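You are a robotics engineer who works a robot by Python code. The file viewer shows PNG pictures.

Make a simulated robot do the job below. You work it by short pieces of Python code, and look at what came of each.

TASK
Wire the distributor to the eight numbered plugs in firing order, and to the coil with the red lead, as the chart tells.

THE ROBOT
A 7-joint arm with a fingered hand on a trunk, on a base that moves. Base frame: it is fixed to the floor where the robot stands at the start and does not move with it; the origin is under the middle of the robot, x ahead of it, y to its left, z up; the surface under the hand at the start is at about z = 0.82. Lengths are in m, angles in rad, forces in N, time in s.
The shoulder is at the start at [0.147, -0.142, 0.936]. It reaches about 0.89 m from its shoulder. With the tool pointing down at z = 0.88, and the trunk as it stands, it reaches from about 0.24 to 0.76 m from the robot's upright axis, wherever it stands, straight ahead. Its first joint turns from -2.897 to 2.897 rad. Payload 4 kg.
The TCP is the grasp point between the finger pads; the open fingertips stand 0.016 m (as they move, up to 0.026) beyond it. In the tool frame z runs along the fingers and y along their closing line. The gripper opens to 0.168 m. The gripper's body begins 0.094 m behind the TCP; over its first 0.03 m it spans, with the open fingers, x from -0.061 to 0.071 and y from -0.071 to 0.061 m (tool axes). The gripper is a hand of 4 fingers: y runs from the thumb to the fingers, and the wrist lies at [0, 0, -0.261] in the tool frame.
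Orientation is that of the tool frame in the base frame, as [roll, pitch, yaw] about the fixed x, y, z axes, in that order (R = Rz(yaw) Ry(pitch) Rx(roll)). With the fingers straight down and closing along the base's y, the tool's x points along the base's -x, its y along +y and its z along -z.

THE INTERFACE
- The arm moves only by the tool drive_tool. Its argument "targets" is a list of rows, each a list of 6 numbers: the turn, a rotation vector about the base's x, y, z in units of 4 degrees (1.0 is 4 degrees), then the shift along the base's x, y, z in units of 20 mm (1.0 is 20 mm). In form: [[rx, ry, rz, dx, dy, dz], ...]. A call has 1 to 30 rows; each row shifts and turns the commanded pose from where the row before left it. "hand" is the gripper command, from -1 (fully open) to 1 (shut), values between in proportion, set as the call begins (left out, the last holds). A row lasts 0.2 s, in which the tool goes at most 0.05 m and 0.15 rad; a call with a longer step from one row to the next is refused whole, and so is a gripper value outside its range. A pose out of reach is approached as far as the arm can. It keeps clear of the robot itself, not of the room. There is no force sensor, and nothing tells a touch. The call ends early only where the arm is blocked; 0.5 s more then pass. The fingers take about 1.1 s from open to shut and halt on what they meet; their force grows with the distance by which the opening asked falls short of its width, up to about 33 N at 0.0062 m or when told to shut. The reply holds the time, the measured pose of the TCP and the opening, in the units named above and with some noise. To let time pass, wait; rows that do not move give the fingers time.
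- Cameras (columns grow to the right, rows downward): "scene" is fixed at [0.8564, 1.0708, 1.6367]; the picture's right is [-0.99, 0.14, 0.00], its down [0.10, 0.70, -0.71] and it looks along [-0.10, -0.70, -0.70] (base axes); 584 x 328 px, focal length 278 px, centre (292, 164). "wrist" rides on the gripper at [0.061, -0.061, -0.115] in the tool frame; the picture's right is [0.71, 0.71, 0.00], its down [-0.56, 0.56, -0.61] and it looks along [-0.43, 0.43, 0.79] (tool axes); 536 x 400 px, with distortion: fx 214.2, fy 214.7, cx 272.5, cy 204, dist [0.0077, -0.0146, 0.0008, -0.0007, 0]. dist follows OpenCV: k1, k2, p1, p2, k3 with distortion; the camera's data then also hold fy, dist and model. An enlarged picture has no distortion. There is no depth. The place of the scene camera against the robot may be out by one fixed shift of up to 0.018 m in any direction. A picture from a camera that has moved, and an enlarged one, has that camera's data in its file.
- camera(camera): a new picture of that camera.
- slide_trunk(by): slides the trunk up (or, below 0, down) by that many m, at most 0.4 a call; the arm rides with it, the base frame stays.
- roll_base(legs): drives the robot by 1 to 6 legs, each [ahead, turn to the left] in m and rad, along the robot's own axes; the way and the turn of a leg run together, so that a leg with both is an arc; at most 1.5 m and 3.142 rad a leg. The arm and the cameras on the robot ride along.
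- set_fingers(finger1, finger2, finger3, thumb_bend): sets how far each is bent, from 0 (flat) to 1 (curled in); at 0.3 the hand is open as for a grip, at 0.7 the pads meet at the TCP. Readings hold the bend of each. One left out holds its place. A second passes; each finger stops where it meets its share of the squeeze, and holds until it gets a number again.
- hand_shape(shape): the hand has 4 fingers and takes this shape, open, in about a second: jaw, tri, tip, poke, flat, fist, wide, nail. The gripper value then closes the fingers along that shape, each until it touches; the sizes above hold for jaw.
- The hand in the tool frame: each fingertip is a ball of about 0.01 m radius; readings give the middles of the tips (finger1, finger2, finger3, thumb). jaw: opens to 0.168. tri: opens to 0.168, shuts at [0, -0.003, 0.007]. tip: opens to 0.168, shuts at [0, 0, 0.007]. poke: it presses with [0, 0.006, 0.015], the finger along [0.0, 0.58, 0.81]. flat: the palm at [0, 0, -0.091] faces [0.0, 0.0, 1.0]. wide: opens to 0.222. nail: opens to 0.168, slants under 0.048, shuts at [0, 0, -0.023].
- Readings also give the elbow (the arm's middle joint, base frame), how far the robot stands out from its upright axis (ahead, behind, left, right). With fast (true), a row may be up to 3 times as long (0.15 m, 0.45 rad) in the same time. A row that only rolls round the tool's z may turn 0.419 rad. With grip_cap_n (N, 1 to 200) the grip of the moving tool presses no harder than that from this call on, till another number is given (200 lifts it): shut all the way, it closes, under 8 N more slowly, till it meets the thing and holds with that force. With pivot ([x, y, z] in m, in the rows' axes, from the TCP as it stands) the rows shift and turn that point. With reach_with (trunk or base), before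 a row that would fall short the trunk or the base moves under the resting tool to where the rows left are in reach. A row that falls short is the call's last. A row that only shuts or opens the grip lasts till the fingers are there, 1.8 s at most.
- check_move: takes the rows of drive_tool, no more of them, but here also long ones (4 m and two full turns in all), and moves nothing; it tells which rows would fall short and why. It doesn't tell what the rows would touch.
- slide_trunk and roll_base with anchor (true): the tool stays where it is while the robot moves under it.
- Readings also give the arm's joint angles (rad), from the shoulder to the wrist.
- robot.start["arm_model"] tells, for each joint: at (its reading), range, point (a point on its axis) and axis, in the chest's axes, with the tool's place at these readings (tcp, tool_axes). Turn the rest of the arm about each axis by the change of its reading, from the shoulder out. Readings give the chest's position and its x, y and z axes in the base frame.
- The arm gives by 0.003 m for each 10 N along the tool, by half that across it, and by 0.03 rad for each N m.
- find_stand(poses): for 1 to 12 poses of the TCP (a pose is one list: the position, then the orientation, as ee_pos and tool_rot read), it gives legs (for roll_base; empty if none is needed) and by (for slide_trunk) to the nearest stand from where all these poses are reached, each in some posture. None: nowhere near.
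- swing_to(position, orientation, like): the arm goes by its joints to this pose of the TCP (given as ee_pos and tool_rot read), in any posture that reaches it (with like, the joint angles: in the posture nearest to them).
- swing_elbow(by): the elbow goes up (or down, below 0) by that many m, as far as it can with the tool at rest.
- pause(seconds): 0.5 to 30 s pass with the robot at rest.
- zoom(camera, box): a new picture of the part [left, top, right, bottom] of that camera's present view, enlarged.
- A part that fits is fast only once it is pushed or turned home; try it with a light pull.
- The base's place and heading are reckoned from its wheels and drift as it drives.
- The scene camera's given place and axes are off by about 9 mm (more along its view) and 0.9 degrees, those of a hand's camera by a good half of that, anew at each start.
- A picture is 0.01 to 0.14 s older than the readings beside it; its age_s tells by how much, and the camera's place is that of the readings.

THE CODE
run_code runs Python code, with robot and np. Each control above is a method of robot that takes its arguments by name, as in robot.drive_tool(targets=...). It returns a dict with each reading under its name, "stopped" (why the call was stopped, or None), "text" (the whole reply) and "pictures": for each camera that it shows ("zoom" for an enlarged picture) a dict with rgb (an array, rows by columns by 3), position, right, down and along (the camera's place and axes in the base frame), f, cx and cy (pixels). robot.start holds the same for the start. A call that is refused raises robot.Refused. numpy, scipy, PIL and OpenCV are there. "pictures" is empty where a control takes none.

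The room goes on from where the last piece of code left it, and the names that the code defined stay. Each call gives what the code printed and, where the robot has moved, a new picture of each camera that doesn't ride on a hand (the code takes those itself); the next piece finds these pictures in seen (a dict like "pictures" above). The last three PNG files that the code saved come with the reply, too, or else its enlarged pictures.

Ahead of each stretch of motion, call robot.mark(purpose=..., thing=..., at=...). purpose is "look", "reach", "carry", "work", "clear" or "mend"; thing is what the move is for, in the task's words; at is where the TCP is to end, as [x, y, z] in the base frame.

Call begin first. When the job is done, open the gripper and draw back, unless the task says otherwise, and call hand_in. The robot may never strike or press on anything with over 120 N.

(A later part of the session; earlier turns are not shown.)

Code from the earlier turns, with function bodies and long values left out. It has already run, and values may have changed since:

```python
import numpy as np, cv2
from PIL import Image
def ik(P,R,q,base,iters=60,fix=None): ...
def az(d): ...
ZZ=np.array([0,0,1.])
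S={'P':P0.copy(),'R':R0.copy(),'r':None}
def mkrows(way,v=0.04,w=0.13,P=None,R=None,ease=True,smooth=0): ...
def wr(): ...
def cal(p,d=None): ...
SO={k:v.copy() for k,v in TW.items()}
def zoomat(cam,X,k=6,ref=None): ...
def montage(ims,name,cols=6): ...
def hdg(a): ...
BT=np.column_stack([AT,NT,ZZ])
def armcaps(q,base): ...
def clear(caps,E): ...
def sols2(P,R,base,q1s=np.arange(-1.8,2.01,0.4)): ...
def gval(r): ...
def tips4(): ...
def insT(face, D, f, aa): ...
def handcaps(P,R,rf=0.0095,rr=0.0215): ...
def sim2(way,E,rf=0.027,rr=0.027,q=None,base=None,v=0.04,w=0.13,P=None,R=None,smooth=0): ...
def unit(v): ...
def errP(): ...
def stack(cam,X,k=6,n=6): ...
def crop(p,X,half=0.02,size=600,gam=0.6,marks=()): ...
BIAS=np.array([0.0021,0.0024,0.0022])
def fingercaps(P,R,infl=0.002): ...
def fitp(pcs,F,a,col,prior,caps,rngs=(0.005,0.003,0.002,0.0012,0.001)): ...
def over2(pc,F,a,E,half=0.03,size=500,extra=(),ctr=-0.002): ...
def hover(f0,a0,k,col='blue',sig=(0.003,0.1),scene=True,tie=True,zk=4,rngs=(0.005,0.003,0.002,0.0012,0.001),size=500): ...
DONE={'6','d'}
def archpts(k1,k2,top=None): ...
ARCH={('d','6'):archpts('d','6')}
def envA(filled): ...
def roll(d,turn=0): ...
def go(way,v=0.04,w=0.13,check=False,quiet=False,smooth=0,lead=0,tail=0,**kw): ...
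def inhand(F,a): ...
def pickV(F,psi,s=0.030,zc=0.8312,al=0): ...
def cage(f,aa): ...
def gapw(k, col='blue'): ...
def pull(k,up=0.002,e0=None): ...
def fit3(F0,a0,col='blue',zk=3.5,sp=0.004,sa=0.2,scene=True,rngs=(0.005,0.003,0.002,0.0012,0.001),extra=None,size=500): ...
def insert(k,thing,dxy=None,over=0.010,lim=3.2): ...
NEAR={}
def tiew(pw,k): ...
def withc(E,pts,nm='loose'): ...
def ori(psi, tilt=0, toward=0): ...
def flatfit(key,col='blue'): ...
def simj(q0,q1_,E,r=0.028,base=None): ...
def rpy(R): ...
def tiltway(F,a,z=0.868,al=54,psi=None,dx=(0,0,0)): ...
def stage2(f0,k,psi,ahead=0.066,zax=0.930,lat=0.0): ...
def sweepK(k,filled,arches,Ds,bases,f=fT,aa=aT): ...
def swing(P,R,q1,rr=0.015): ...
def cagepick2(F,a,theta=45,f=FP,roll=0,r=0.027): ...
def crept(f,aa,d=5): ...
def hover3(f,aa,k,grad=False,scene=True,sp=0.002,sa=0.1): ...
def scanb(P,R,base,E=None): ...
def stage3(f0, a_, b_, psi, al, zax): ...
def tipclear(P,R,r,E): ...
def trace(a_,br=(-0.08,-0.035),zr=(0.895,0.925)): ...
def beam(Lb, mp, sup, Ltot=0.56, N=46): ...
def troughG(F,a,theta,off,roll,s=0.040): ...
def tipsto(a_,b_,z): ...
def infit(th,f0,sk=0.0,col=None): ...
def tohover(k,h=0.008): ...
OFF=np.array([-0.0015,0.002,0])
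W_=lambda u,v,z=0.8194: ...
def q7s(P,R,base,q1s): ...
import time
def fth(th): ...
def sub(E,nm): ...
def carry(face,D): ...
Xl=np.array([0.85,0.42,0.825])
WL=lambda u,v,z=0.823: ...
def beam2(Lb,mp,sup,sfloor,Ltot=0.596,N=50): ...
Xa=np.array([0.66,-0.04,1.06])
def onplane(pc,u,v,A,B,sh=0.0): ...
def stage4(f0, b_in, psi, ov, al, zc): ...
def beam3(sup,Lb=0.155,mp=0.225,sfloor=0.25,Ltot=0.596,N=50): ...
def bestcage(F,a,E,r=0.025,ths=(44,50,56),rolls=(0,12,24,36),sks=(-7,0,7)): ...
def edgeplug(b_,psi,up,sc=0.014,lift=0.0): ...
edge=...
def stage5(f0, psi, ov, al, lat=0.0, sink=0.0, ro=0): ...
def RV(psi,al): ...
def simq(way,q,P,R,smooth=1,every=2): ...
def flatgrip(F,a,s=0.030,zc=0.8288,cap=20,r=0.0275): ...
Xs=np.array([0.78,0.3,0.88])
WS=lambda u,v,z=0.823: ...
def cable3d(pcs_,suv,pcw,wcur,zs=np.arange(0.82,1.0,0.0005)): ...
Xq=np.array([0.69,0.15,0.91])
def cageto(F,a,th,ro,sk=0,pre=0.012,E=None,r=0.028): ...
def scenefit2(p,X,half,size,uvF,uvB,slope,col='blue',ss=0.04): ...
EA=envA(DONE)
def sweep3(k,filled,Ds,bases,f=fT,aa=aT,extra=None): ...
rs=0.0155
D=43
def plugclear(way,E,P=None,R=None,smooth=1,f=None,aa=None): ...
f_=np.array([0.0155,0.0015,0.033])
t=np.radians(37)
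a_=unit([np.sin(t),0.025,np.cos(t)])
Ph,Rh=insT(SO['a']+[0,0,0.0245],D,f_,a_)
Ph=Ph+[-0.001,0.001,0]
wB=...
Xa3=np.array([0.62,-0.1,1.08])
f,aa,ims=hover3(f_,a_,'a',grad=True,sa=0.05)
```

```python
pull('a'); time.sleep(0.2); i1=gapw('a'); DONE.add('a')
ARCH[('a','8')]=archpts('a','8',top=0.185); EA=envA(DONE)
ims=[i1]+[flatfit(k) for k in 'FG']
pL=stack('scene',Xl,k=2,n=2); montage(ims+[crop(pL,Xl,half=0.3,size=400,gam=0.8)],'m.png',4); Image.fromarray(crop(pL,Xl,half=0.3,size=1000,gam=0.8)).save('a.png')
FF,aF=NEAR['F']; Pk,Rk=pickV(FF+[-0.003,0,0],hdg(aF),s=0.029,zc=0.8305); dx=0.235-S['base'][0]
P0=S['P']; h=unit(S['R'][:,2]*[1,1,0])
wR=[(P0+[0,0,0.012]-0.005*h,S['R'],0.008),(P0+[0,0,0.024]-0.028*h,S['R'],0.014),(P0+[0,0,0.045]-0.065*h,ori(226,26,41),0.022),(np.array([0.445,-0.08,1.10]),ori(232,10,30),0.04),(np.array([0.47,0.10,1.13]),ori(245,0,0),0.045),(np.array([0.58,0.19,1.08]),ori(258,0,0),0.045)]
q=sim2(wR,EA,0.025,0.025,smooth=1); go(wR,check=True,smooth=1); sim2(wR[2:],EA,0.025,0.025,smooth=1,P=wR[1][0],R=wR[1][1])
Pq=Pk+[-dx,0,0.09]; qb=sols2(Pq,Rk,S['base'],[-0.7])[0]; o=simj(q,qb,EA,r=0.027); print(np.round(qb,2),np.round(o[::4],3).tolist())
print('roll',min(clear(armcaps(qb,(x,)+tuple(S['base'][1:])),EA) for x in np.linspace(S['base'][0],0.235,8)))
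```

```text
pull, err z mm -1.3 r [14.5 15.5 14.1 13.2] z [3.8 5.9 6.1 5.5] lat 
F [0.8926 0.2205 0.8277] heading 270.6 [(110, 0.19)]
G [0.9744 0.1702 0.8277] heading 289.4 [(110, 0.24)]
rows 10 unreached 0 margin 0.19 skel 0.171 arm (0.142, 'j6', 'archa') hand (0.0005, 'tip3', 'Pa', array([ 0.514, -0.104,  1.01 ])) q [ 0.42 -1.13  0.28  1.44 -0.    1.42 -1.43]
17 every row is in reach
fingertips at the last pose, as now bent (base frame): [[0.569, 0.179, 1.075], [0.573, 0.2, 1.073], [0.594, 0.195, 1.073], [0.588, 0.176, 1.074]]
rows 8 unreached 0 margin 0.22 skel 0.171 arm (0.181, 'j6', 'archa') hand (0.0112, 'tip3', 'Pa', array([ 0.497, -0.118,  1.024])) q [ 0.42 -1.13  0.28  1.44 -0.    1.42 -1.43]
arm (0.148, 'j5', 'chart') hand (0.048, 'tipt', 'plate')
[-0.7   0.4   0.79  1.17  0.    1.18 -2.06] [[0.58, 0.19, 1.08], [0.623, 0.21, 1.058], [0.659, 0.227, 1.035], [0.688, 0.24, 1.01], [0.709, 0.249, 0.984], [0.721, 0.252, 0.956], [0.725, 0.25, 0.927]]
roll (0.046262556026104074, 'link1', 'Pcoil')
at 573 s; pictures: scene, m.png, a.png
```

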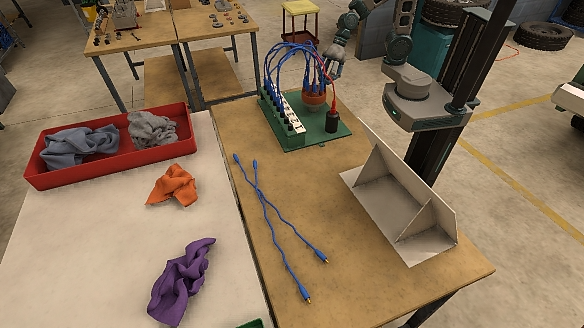

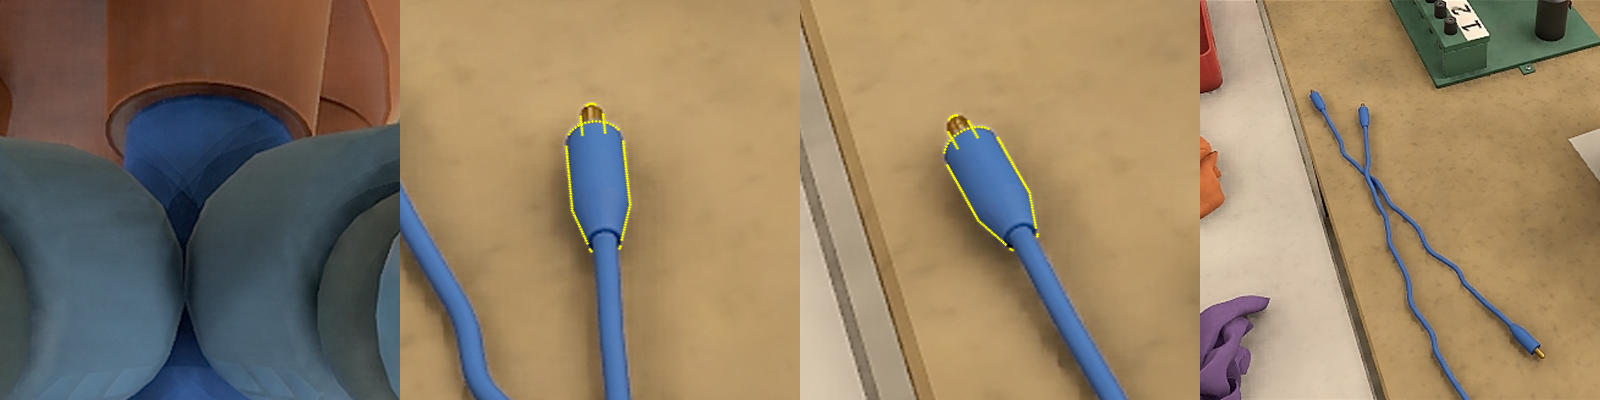

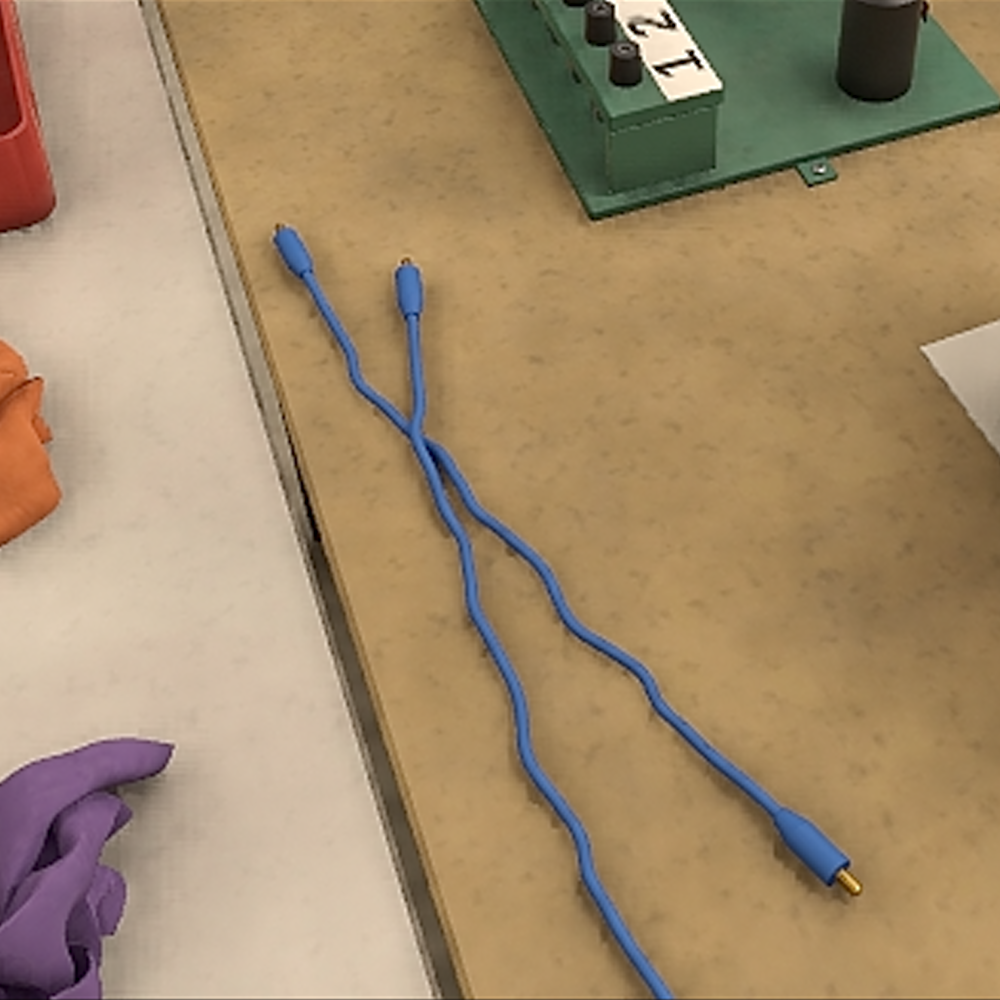

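```python
robot.mark(purpose='clear',thing='lead at tower a',at=list(map(float,wR[2][0])))
go(wR[:3],lead=2,hand=gval(0.0245),smooth=1,quiet=True)
robot.mark(purpose='reach',thing='next blue lead, near plug',at=list(map(float,Pk)))
go(wR[3:],smooth=1,hand=gval(0.0275))
swing(Pq,Rk,-0.7,rr=0.0275)
roll(dx); time.sleep(0.3)
F,a,ims=fit3(FF+[-0.003,0,0],aF,col='blue',scene=False,extra=lambda F,a:np.r_[(F[2]-0.8277)/0.0007,a[2]/0.01])
p=stack('scene',Xa,k=3,n=3); pca=cal(p)
montage([crop(p,Xa,half=0.21,size=900,gam=0.8,marks=ARCH[('a','8')][::2])]+ims,'m.png',2)
```

```text
t 578.2 pos [0.5803 0.1889 1.0765] err mm [ 0.3 -1.1 -3.5] deg [-0.14  0.05 -0.19] q [ 0.42 -1.14  0.28  1.45  0.01  1.42 -1.44] base [ 0.0717 -0.0026  0.0053  1.104 ] bend [0.62, 0.62, 0.62, 0.61]
arm (0.148, 'j5', 'chart') hand (0.048, 'tipt', 'plate')
t 581.0 pos [0.724  0.2508 0.9268] err mm [-1.2  1.3 -0.2] deg [ 0.02 -0.06 -0.14] q [-0.71  0.42  0.78  1.18  0.    1.18 -2.06] base [ 0.071  -0.001   0.0053  1.1044] bend [0.62, 0.62, 0.62, 0.61]
t 582.9 pos [0.8879 0.2495 0.9276] err mm [-1.1  3.   0.6] deg [-0.06 -0.23 -0.29] q [-0.71  0.41  0.78  1.18  0.    1.18 -2.06] base [ 0.2342 -0.0024  0.0029  1.1034] bend [0.62, 0.62, 0.62, 0.61]
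F [0.8899 0.2216 0.8276] heading 270.8 slope -0.2 cone z 0.8275 [(117, 0.03)]
at 583 s; pictures: scene, m.png
```

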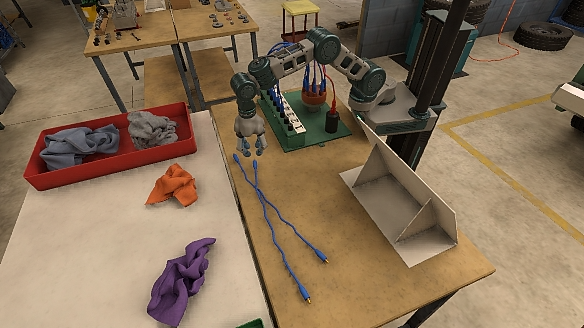

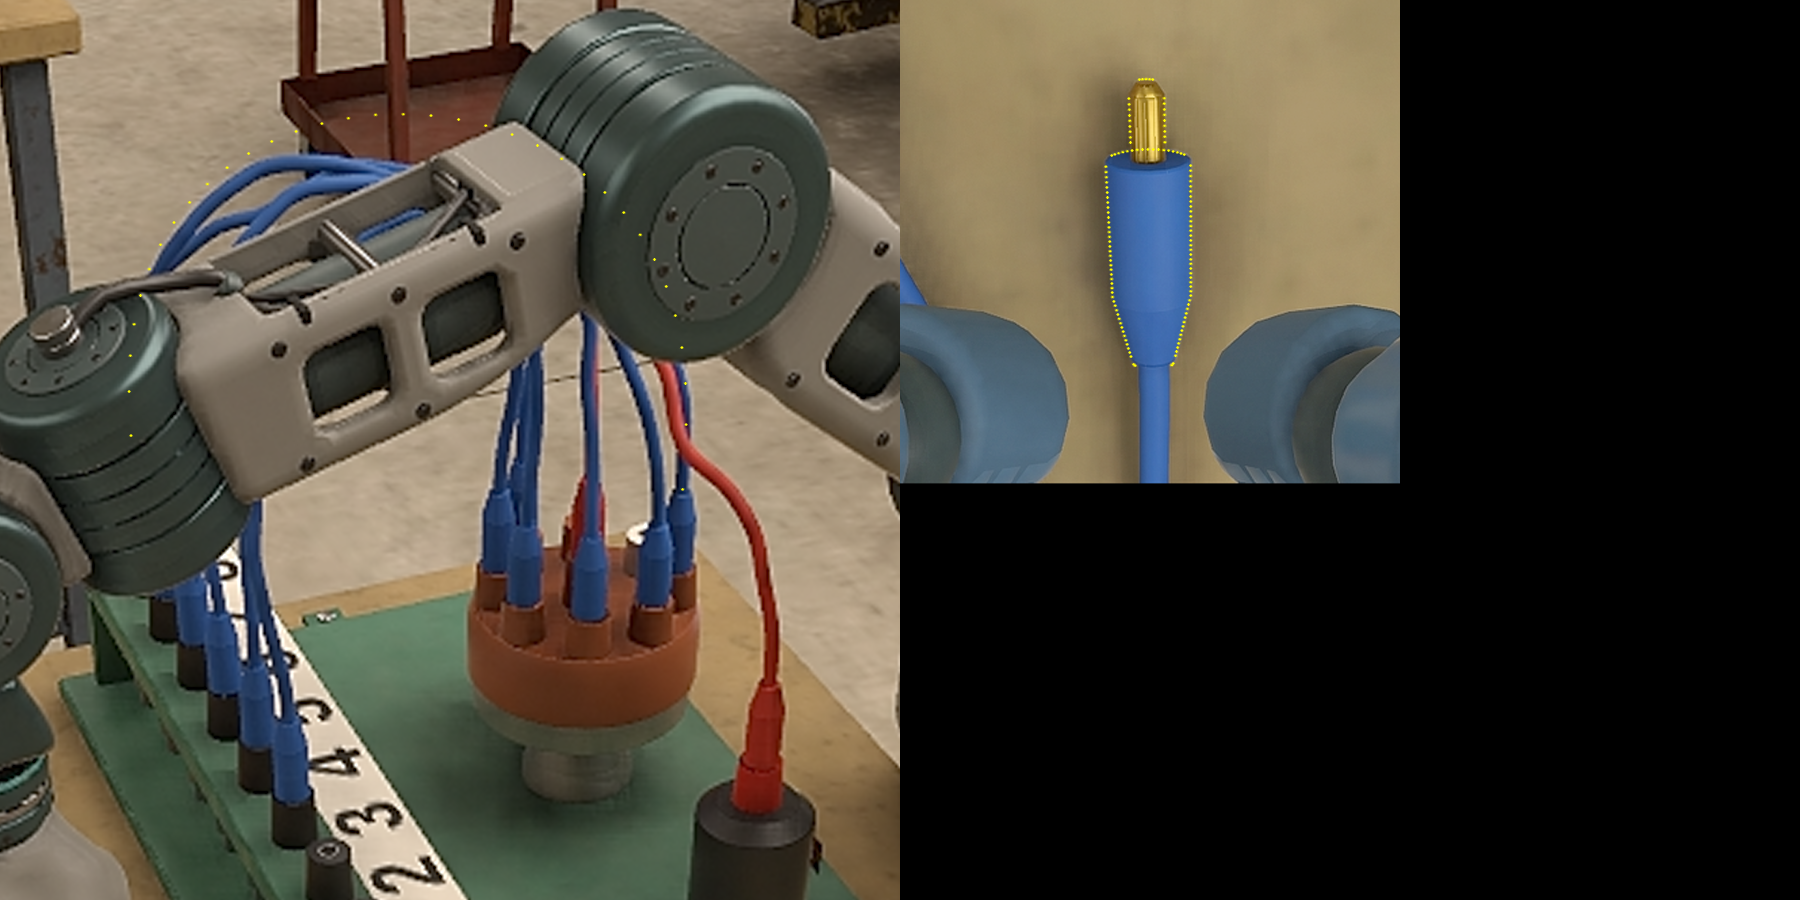

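```python
FFw,aFw=np.array([F[0],F[1],0.8277]),az(hdg(a)); OFF[:]=[-0.002,0.0005,0]; EAe=withc(EA,edge,'edge')
Pk,Rk=pickV(FFw,hdg(aFw),s=0.029,zc=0.8297); f0=np.array([0.029,0,0.0095])
Ps,Rs,Fs,cone,w=stage4(f0,-0.006,216,0.057,17,0.910); Ps=Ps+OFF
wS=[(Pk+[0.0,-0.008,0.018],Rk,0.012),(np.array([0.895,0.13,0.92]),RV(272,4),0.04),(np.array([0.903,-0.065,0.97]),RV(268,3),0.045),(np.array([0.865,0.09,0.975]),RV(250,3),0.045),(np.array([0.76,0.135,0.975]),RV(226,8),0.04),(Ps+[0.04,0.022,0.04],RV(217,16),0.035),(Ps,Rs,0.016)]
q0=ik(Pk,Rk,S['q'],S['base'])[0]; sim2(wS,EAe,0.021,0.016,q=q0,P=Pk,R=Rk,smooth=1); sim2(wS[:5],sub(EA,['archa','archb','archc','archd','arche','archf']),0.021,0.016,q=q0,P=Pk,R=Rk,smooth=1)
print(np.round(mkrows(wS,P=Pk,R=Rk,smooth=1)[1][6:12],3).tolist())
e=errP()*[0.5,0.5,0]+[0,0,0.0015]
go([(Pk-e+[0,0,0.012],Rk,0.025),(Pk-e,Rk,0.006)],quiet=True); print('resid',np.round((S['Pm']-Pk)*1000,1),tips4())
f,aa,ims=infit(90,f0); montage(ims,'m.png',1)
```

```text
rows 14 unreached 0 margin 0.34 skel 0.2 arm (0.019, 'link1', 'Pcoil') hand (0.009, 'cam', 'archC', array([0.612, 0.092, 0.923])) q [-1.06  1.01  0.17  2.23  0.29  0.98 -1.58]
rows 11 unreached 0 margin 0.41 skel 0.2 arm (0.063, 'fore', 'archb') hand (0.0131, 'cam', 'archc', array([0.815, 0.111, 0.975])) q [-0.9   0.78  0.35  1.72  0.23  1.17 -1.67]
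[[0.896, 0.111, 0.923], [0.897, 0.07, 0.935], [0.899, 0.028, 0.946], [0.901, -0.014, 0.957], [0.9, -0.039, 0.966], [0.894, -0.027, 0.971]]
resid [0.4 1.3 1.5] r [27.2 27.3 26.1 27. ] z [7.4 5.8 7.1 6.4] lat [-0.6  0.1 -0.4  0.3] zW [0.8302 0.8318 0.8307 0.8314]
face [30.6  0.8  8.8] theta 98.7 skew 1.1 [(95, 0.1)] F [0.8887 0.2208 0.8285] hdg 269.5 up 8.8
front s 10.7 off -3.6 lat 18.8; rear s 48.3 off -9.8 lat 19.1;
at 585 s; pictures: scene, m.png
```

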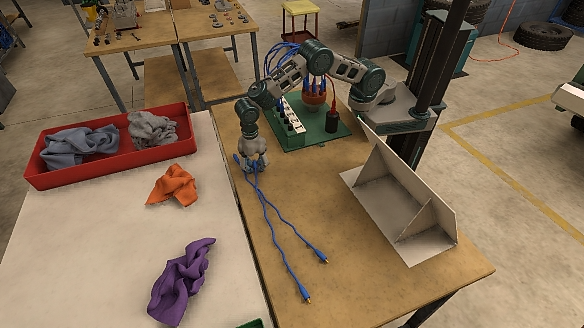

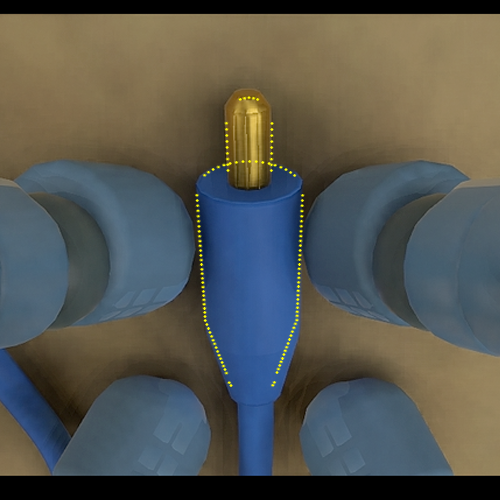

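```python
go([(S['P']+[0,-0.0008,-0.001],S['R'],0.002)],quiet=True); print(np.round(S['Pm'],4),np.round(errP()*1000,1),tips4())
go([(S['P']+[0,0,0.0006],S['R'],0.002)],hand=1.0,grip_cap_n=15,tail=3,quiet=True); print(np.round(S['Pm'],4),np.round(errP()*1000,1),tips4())
f,aa,ims=infit(90,f0); montage(ims,'m.png',1)
```

```text
[0.8896 0.2517 0.8375] [-0.4  3.3  3.8] r [25.9 27.3 27.3 27. ] z [6.1 5.8 6.  6.4] lat [-0.5  0.1 -0.3  0.3] zW [0.8313 0.8316 0.8316 0.8312]
[0.8896 0.2521 0.8366] [-0.4  3.7  2.3] r [22.9 17.  16.4 22.9] z [5.3 5.9 5.8 4.4] lat [-0.7 -0.3 -0.1  0.5] zW [0.8311 0.8307 0.8309 0.8322]
face [31.6  1.   9.4] theta 93.2 skew 0.2 [(55, 0.08)] F [0.8887 0.221  0.8274] hdg 270.6 up 3.1
front s 14.7 off -5.3 lat 15.8; rear s 43.2 off -5.9 lat 11.7;
at 586 s; pictures: scene, m.png
```

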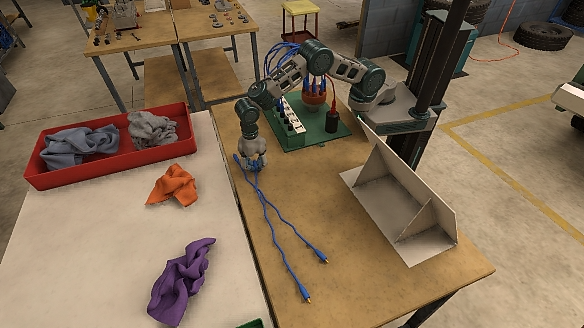

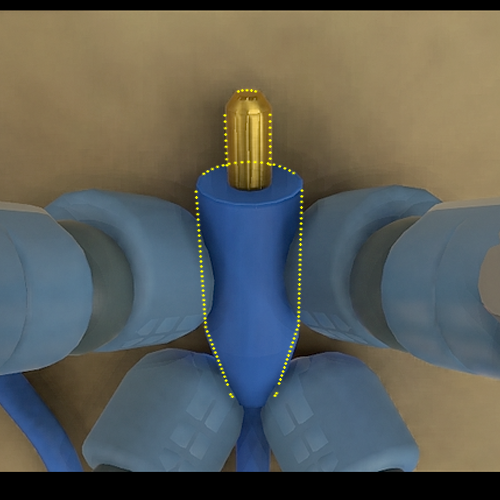

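```python
f0=np.array([0.031,0,0.0098]); Ps,Rs,Fs,cone,w=stage4(f0,-0.006,216,0.057,17,0.910); Ps=Ps+OFF
wS=[(S['P']+[0.0,-0.006,0.02],S['R'],0.012),wS[1],wS[2],(np.array([0.865,0.105,0.975]),RV(250,3),0.045),(np.array([0.76,0.143,0.975]),RV(226,8),0.04),(Ps+[0.04,0.022,0.04],RV(217,16),0.035),(Ps,Rs,0.016)]
robot.mark(purpose='carry',thing='blue lead, near plug, over the plate for a regrip',at=list(map(float,Ps)))
go(wS[:1],quiet=True); print(tips4())
rr_=[np.hypot(*t[:2]) for t in S['r']['fingertips']]
if (rr_[0]+rr_[3])/2>0.0195:
    go(wS[1:6],smooth=1); print(tips4())
time.sleep(0.2)
pS=stack('scene',Xs,k=2,n=2)
montage([crop(pS,Xs,half=0.3,size=900,gam=0.8),cv2.resize(wr()['rgb'],None,fx=1.4,fy=1.4)],'m.png',2)
```

```text
r [22.8 17.  16.4 20.6] z [5.3 5.9 5.8 5.4] lat [ 0.2 -0.3 -0.1  0.4] zW [0.8492 0.8486 0.8487 0.8491]
t 591.8 pos [0.6529 0.1187 0.9638] err mm [-0.4  3.7  0.9] deg [-0.24 -0.26 -0.26] q [-1.01  0.86  0.18  2.05  0.34  1.14 -1.57] base [ 0.2327 -0.0023  0.0028  1.1064] bend [0.65, 0.67, 0.67, 0.64]
r [20.5 15.6 16.4 20.6] z [5.3 6.4 5.8 5.4] lat [-0.8 -0.6 -0.1  0.4] zW [0.9628 0.9544 0.9551 0.9628]
at 592 s; pictures: scene, m.png
```

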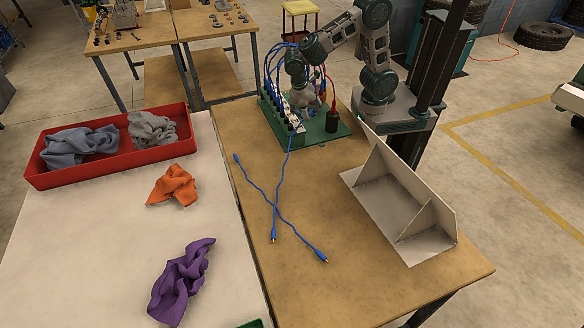

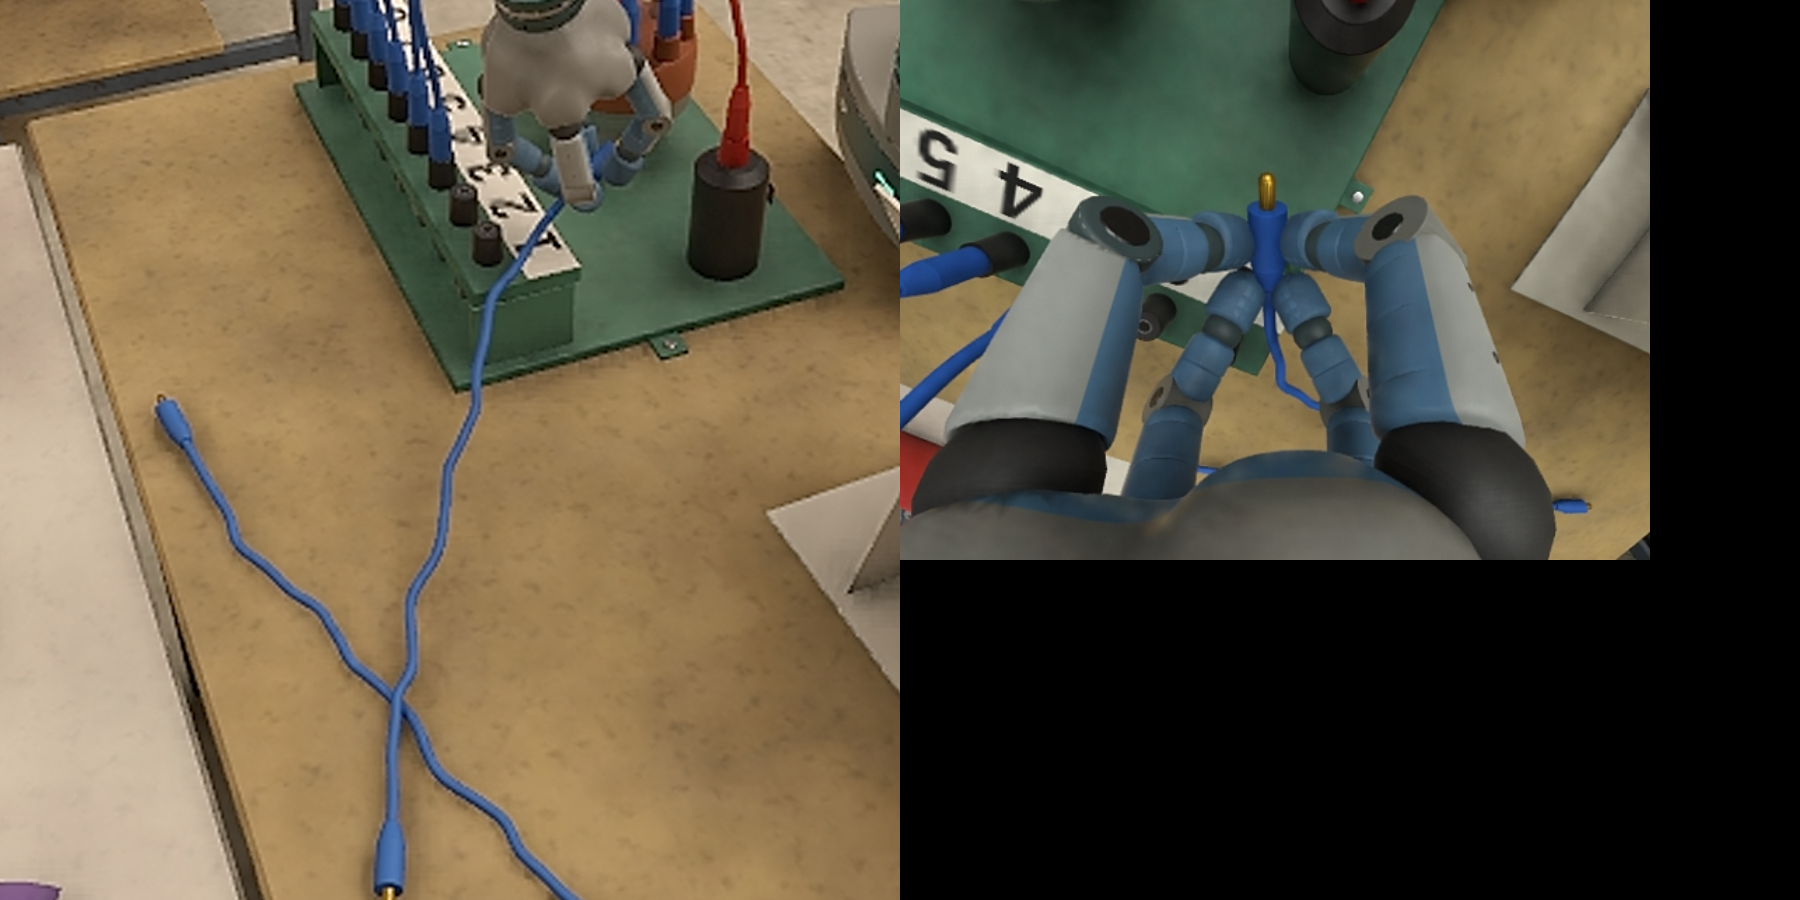

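```python
Ps=Ps-errP()*[0,0.7,0]
wO=[(np.array([0.622,0.024,0.958]),RV(232,30),0.035),(Ps+[0.002,-0.004,0.028],RV(217,20),0.025),(Ps,Rs,0.012)]
sim2(wO,EAe,0.021,0.016); go(wO); print(tips4()[:48]); time.sleep(0.2)
ps=stack('scene',Xq,k=5,n=3); pz=zoomat('wrist',Xq,k=2.5)
montage([crop(ps,Xq,half=0.1,size=560,gam=0.8),cv2.resize(pz['rgb'],None,fx=1.0,fy=1.0),crop(stack('scene',Xs,k=2,n=1),Xs,half=0.3,size=560,gam=0.8)],'m.png',3)
```

```text
rows 7 unreached 0 margin 0.32 skel 0.221 arm (0.075, 'link1', 'Pcoil') hand (0.0097, 'cam', 'archC', array([0.614, 0.09 , 0.929])) q [-1.02  0.96  0.17  2.24  0.28  0.96 -1.57]
t 594.5 pos [0.6117 0.0936 0.9222] err mm [-1.6  3.1 -0.7] deg [-0.2  -0.27 -0.15] q [-1.03  0.97  0.15  2.25  0.28  0.97 -1.56] base [ 0.234  -0.0023  0.0028  1.1032] bend [0.65, 0.67, 0.67, 0.64]
r [20.5 15.6 14.9 20.6] z [5.3 6.4 6.  5.4] lat
at 594 s; pictures: scene, m.png
```

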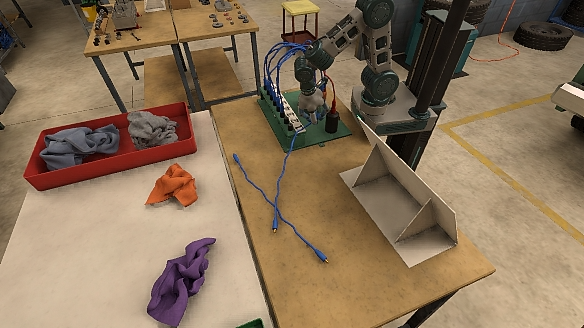

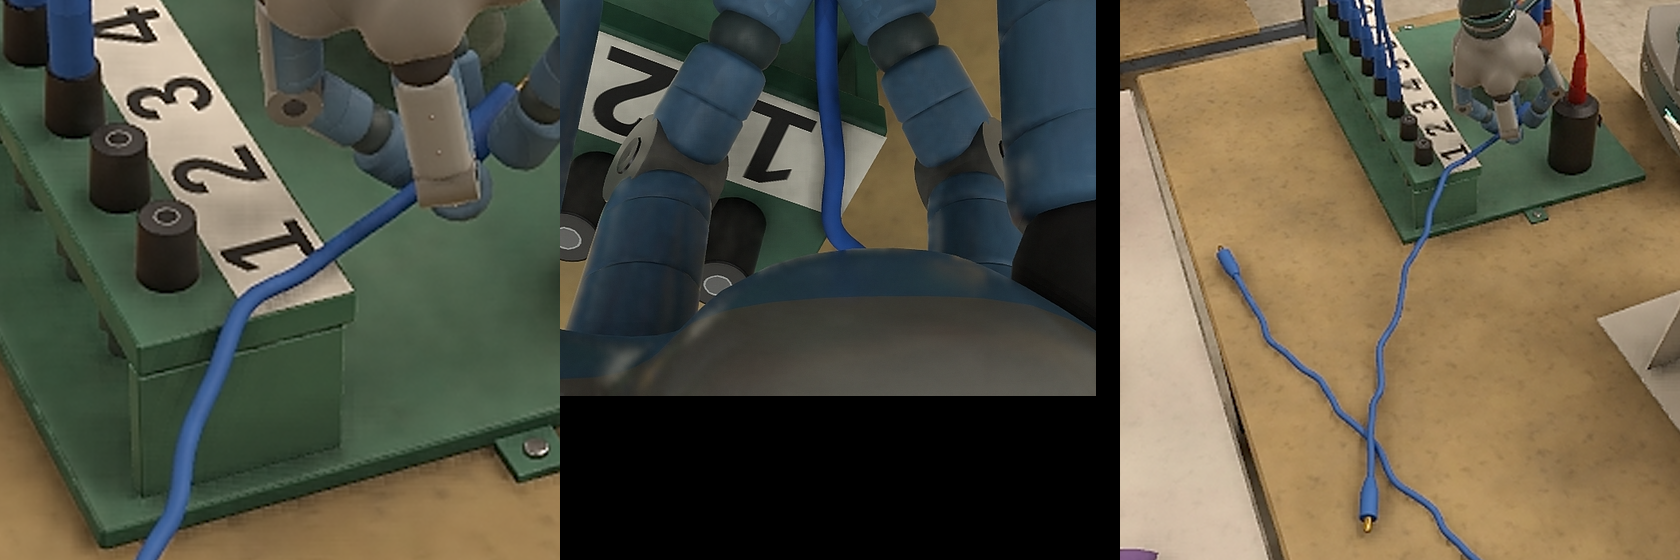

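```python
robot.mark(purpose='reach',thing='blue lead, near plug (regrip)',at=[0.612,0.083,0.902])
go([(S['P']+[0,0,-0.006],S['R'],0.003)],hand=gval(0.028),tail=3,quiet=True); time.sleep(1.0); print(tips4())
def hangfit(Fg,ag,scene=True):
    pz=stack('wrist',Fg-0.012*ag,k=2.8,n=2); pcz=cal(pz); caps=fingercaps(S['Pm'],S['Rm']); res=[]; o=pcz['position']
    for sc in (0.95,1.0,1.05):
      for dl in (-0.004,0,0.004):
        F1=o+(Fg+dl*np.cross(ZZ,ag)-o)*sc
        Fx,ax_,info,_=fitp([pcz],F1,ag,'blue',lambda F,a:np.r_[(F-F1)/0.005,(a-ag)/0.15],caps,(0.005,0.003,0.002,0.001)); res.append((info[0][0]/(info[0][1]+0.1),Fx,ax_,info))
    _,F,a,info=max(res,key=lambda x:x[0]); print(F,'%.1f %.1f'%(hdg(a),-np.degrees(np.arcsin(a[2]))),F-0.043*a,info)
    f,aa=inhand(F,a); cage(f,aa)
    return F,a,[over2(pcz,F,a,None,half=0.05,size=550,ctr=-0.018),over2(cal(stack('scene',F,n=3)),F-OFF,a,None,half=0.06,size=550,ctr=-0.04)]
ag=az(227)*np.cos(np.radians(19))-ZZ*np.sin(np.radians(19))
F,a,ims=hangfit(np.array([0.592,0.060,0.883]),ag); montage(ims,'m.png',2)
EO=(EAe[0]+OFF,EAe[1]); print(bestcage(F,a,EO,r=0.027,ths=(46,52),rolls=(8,15,22),sks=(0,4)))
```

```text
r [26.8 28.2 28.1 28.1] z [6.8 7.4 7.  7.4] lat [-0.1  0.   0.4 -0.1] zW [0.916  0.904  0.9045 0.9158]
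[0.5991 0.0595 0.8865] 232.2 22.2 [0.6235 0.0909 0.9027] [(90, 0.05)]
front s 23.9 off -22.7 lat 19.4; rear s 53.2 off 1.9 lat 19.8; 
[(10.9, 46, 22, 4, 'dist3', 'plate'), (9.3, 46, 22, 0, 'dist1', 'coil'), (7.5, 52, 8, 4, 'dist3', 'plate'), (7.5, 46, 15, 4, 'dist3', 'plate'), (7.2, 52, 8, 0, 'dist3', 'plate'), (7.2, 46, 15, 0, 'dist3', 'plate'), (4.1, 46, 8, 4, 'dist3', 'plate'), (3.9, 46, 8, 0, 'dist3', 'plate'), (2.3, 52, 15, 4, 'cam', 'archC'), (2.3, 52, 15, 0, 'cam', 'archC'), (1.0, 52, 22, 4, 'cam', 'Pcoil'), (-2.7, 52, 22, 0, 'cam', 'archC')]
at 596 s; pictures: scene, m.png
```

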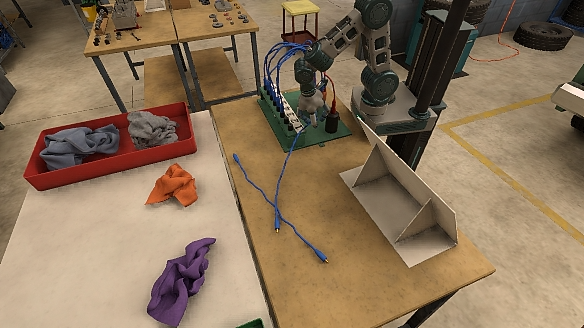

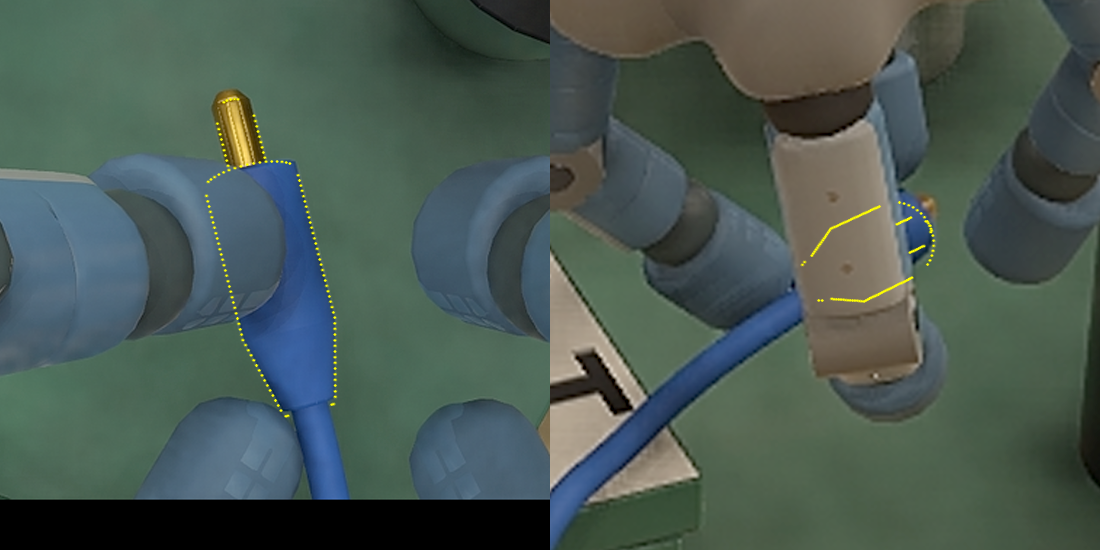

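```python
c1=F-0.043*a+[0.001,-0.001,-0.001]; a1=az(232)*np.cos(np.radians(19))-ZZ*np.sin(np.radians(19)); F1=c1+0.042*a1
f,aa,ims=cageto(F1,a1,46,18,1,E=EO); montage(ims,'m.png',1)
```

```text
rows 4 unreached 0 margin 0.28 skel 0.15 arm (0.09, 'j6', 'archb') hand (0.0051, 'dist3', 'plate', array([0.617, 0.083, 0.906])) q [-1.16  0.81  0.29  2.29  0.61  0.76 -1.54]
resid [-1.2  1.3  0.7] [-1.15  0.8   0.28  2.29  0.61  0.76 -1.53]

face [20.4 -3.1 31.3] skew -3.0 theta 46.5 [(98, 0.04)] r [26.8 28.2 28.1 28.1] z [6.8 7.4 7.  7.4] lat 
front s 17.5 off -16.9 lat 19.4; rear s 46.1 off 10.3 lat 19.8;
at 598 s; pictures: scene, m.png
```

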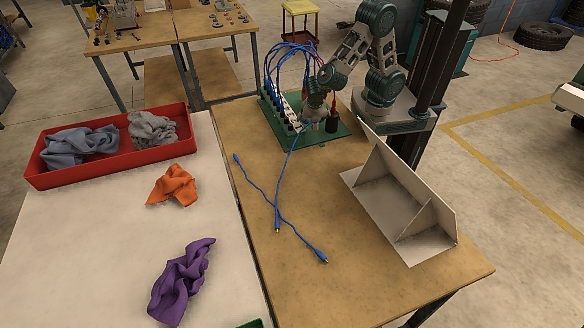

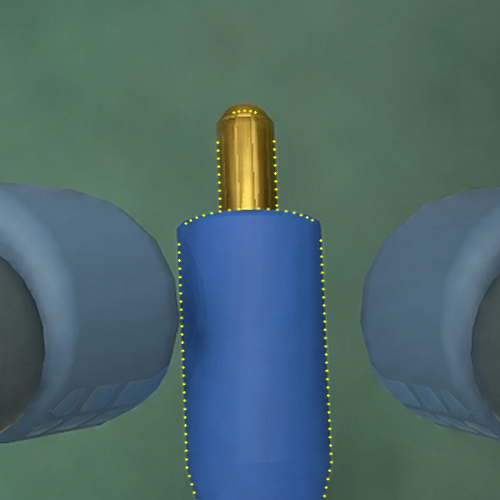

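```python
B=S['Rm']@BT
go([(S['P']+0.0035*(B@aa)-0.0015*B[:,1],S['R'],0.004)],quiet=True)
go([(S['P']+[0,0,-0.0003],S['R'],0.003)],hand=1.0,grip_cap_n=15,tail=3,quiet=True); print(tips4())
f,aa,ims=infit(40,(0.017,0,0.031)); montage(ims,'m.png',2)
f_,a_=crept(f,aa,4); rs=0.016
for D in (280,295,310,325,340,355):
    P,R=insT(SO['2'],D,f_,a_); c=clear(handcaps(P,R,rs,rs),EA); c2=clear(handcaps(P,R,0.024,0.024),EA); print(D,'%.1f/%.1f'%(c[0]*1000,c2[0]*1000),c[1:],scanb(P,R,S['base']))
```

```text
r [13.4 16.7 17.2 15.2] z [6.3 5.8 5.6 4.3] lat [-0.4  0.   0.3  0.5] zW [0.9014 0.8927 0.8996 0.9094]
face [16.7 -1.2 31.1] theta 42.1 skew -2.7 [(44, 0.04)] F [0.6021 0.0575 0.8857] hdg 235.0 up -21.6
front s 23.3 off -12.7 lat 9.8; rear s 38.1 off 4.3 lat 11.9; 
280 11.1/11.9 ('tipt', 't2') -1.8:m0.29 sk139 c99 | -1.4:m0.48 sk167 c109 | -1.0:m0.53 sk176 c90 | -0.6:m0.47 sk176 c34 | -0.2:m0.49 sk174 c18 | 0.2:m0.33 sk165 c27
295 11.0/11.8 ('tipt', 't2') -1.8:m0.60 sk147 c84 | -1.4:m0.62 sk156 c93 | -1.0:m0.36 sk159 c90 | -0.6:m0.26 sk160 c34 | -0.2:m0.34 sk161 c18 | 0.2:m0.47 sk157 c27 | 0.6:m0.24 sk141 c32
310 11.1/11.9 ('tipt', 't2') -1.8:m0.72 sk151 c90 | -1.4:m0.41 sk157 c97 | -1.0:m0.17 sk159 c90 | -0.6:m0.07 sk161 c34 | -0.2:m0.15 sk165 c18 | 0.2:m0.38 sk165 c27 | 0.6:m0.45 sk159 c32 | 1.0:m0.23 sk142 c87
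325 11.0/11.0 ('tipt', 't2') -1.8:m0.54 sk173 c112 | -1.4:m0.25 sk175 c113 | -1.0:m0.02 sk176 c90 | 0.2:m0.18 sk181 c27 | 0.6:m0.47 sk180 c32 | 1.0:m0.22 sk178 c87
340 11.1/10.2 ('tipt', 't2') -1.8:m0.44 sk205 c79 | -1.4:m0.16 sk206 c79 | 0.6:m0.27 sk207 c32 | 1.0:m0.24 sk207 c87
355 10.0/4.9 ('prox3', 'P3') -1.8:m0.34 sk242 c50 | -1.4:m0.15 sk236 c49 | 0.6:m0.09 sk242 c32 | 1.0:m0.30 sk242 c60 | 1.4:m0.02 sk242 c58
at 600 s; pictures: scene, m.png
```

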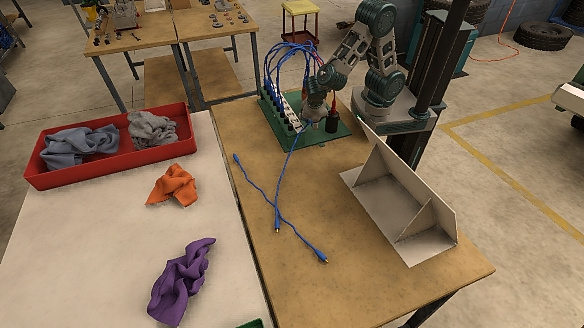

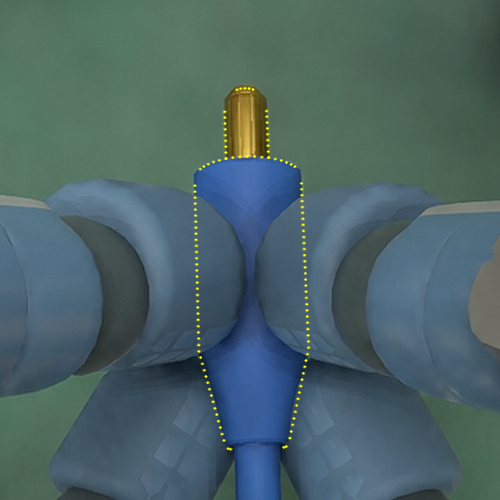

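```python
f_[1]=-0.001; a_[1]=-0.035; a_=unit(a_)
for D in (300,315):
    Ph,Rh=insT(SO['2']+[0,0,0.0255],D,f_,a_); Ph=Ph+OFF-errP()*[0.5,0.7,0]
    w2=[(S['P']+[0.004,0.014,0.04],S['R'],0.018),(np.array([0.665,0.135,1.005]),ori(195,6,280),0.035),(Ph+[-0.022,0.022,0.025],ori(D-180+12,31,D+8),0.03),(Ph,Rh,0.012)]
    q=sim2(w2,EAe,rs,rs,smooth=1); print(plugclear(w2[1:],EAe,P=w2[0][0],R=w2[0][1])); sim2([(Ph-[0,0,0.0255],Rh,0.01)],EAe,rs,rs,q=q,P=Ph,R=Rh); go(w2,check=True,smooth=1)
```

```text
rows 18 unreached 0 margin 0.28 skel 0.155 arm (0.097, 'j5', 'chart') hand (0.0215, 'cam', 'archC', array([0.618, 0.084, 0.917])) q [-1.34  0.97  0.27  2.05  0.79  0.54  0.17]
(0.006525861964926291, 'plug', 't2', [0.732, 0.087, 0.99])
rows 2 unreached 0 margin 0.49 skel 0.155 arm (0.093, 'j5', 'chart') hand (0.0113, 'tip1', 't2', array([0.732, 0.087, 0.964])) q [-1.34  0.98  0.32  2.08  0.76  0.48  0.23]
21 every row is in reach
fingertips at the last pose, as now bent (base frame): [[0.739, 0.098, 0.979], [0.748, 0.084, 0.992], [0.727, 0.073, 0.992], [0.72, 0.09, 0.978]]
rows 16 unreached 0 margin 0.28 skel 0.155 arm (0.097, 'j5', 'chart') hand (0.0214, 'cam', 'archC', array([0.618, 0.084, 0.917])) q [-1.34  1.05  0.11  2.24  0.62  0.36 -0.01]
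(0.006525861964926291, 'plug', 't2', [0.731, 0.086, 0.99])
rows 2 unreached 0 margin 0.30 skel 0.163 arm (0.106, 'j5', 'chart') hand (0.0113, 'tip1', 't2', array([0.731, 0.086, 0.964])) q [-1.34  1.06  0.18  2.27  0.6   0.28  0.05]
19 every row is in reach
fingertips at the last pose, as now bent (base frame): [[0.735, 0.098, 0.979], [0.748, 0.087, 0.993], [0.73, 0.071, 0.992], [0.719, 0.085, 0.979]]
at 600 s; pictures: scene
```

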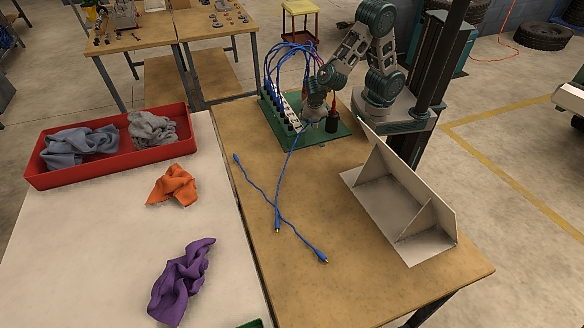

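```python
robot.mark(purpose='carry',thing='blue lead to plug 2',at=list(map(float,Ph)))
go(w2,smooth=1); print(tips4()[:48]); time.sleep(0.3)
f,aa,ims=hover(f_,a_,'2',col='blue'); cage(f,aa); montage(ims+[crop(stack('scene',Xs,k=2,n=1),Xs,half=0.3,size=560,gam=0.8)],'m.png',3)
```

```text
t 604.5 pos [0.7315 0.0895 0.9913] err mm [1.  3.4 1.8] deg [ 0.17 -0.04 -0.13] q [-1.34  1.04  0.11  2.23  0.62  0.37  0.  ] base [ 0.2342 -0.0022  0.0028  1.1037] bend [0.69, 0.67, 0.67, 0.66]
r [13.  16.7 17.2 14.2] z [4.5 5.8 5.6 4.8] lat 
wrist hole off [-3.6 -0. ] sc 80; scene hole off [0.2 0. ] sc 73; 
face [14.7  1.3 31.4] skew -3.4 theta 42.2 [(43, 0.08), (30, 0.22)] r [13.  16.7 17.2 14.2] z [4.5 5.8 5.6 4.8] lat 
tip-hole [-3.1  2.  11.4] lean [-3.9  2.3]
front s 22.8 off -14.5 lat 9.2; rear s 36.9 off 2.5 lat 11.9;
at 607 s; pictures: scene, m.png
```

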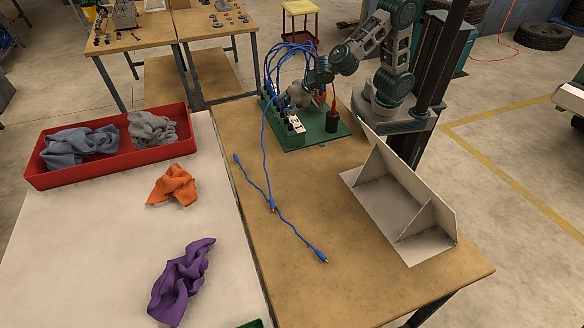

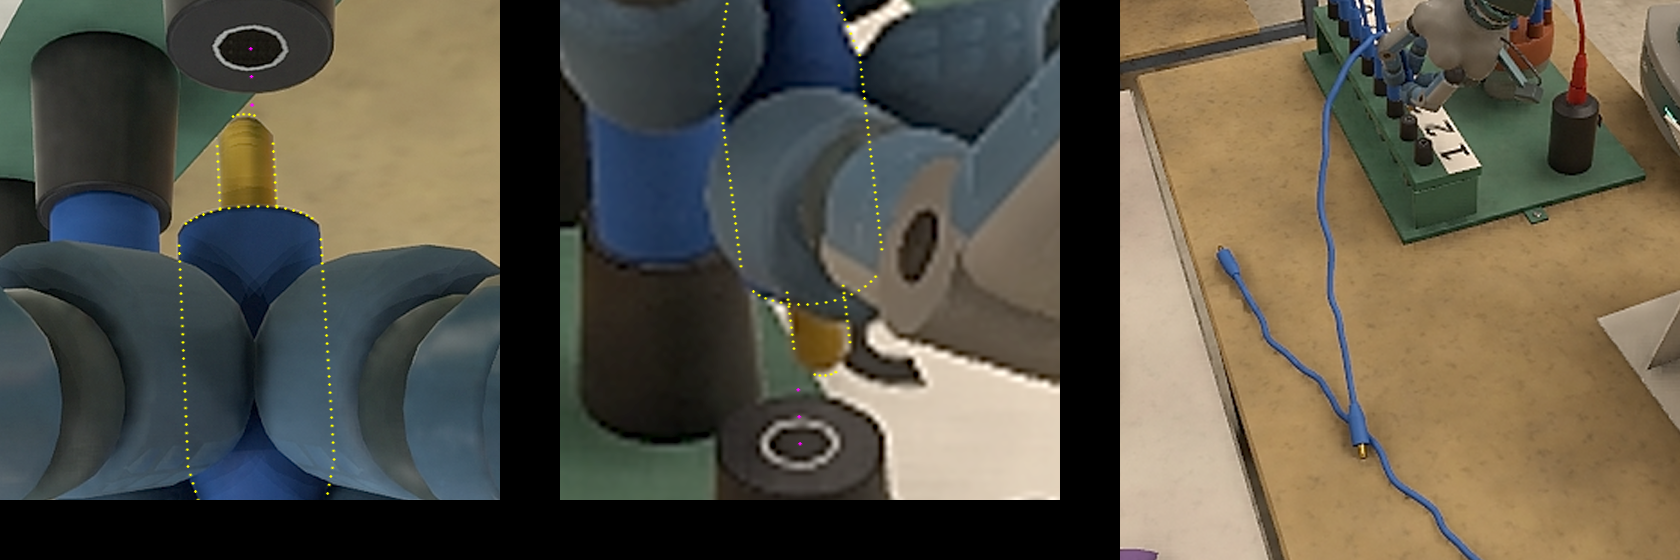

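```python
tip=S['F']+0.0155*S['a']+[0.0004,-0.0003,0]; S['a']=unit([np.radians(-3.0),np.radians(1.8),-1]); S['F']=tip-0.0155*S['a']
BIAS[:]=errP()-[0,0,0.001]; insert('2','blue lead onto plug 2')
```

```text
entered, extra give mm -0.8 r [13.  16.7 17.2 12.7] z [4.5 5.8 5.6 4.8] lat 
pressed, give mm 7.3 xy [-1.   3.1] r [11.9 16.7 17.2 12.7] z [5.  5.8 5.6 4.8] lat
at 609 s; pictures: scene, m.png
```

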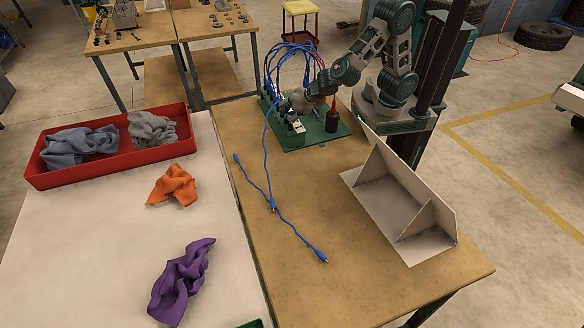

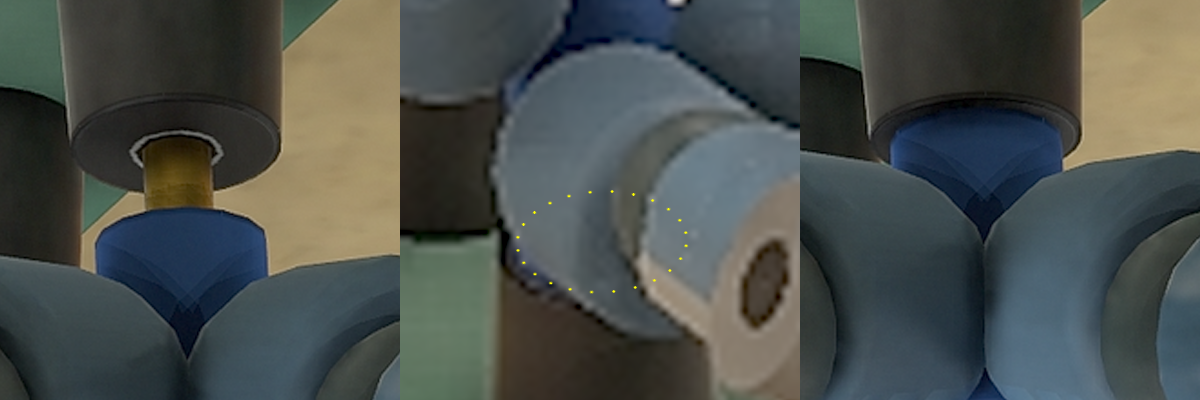

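```python
i0=gapw('2'); pull('2'); time.sleep(0.2); i1=gapw('2')
pz=stack('wrist',SO['2'],k=6,n=2); pc,dw=tiew(pz,'2') if False else (cal(pz),0)
montage([i0,i1,crop(pz,SO['2']+[-0.0036,0,0.001],half=0.013,size=600,gam=0.55)],'m.png',3)
```

```text
pull, err z mm 1.4 r [11.9 16.7 17.2 12.7] z [5.  5.8 5.6 4.8] lat
at 610 s; pictures: scene, m.png
```

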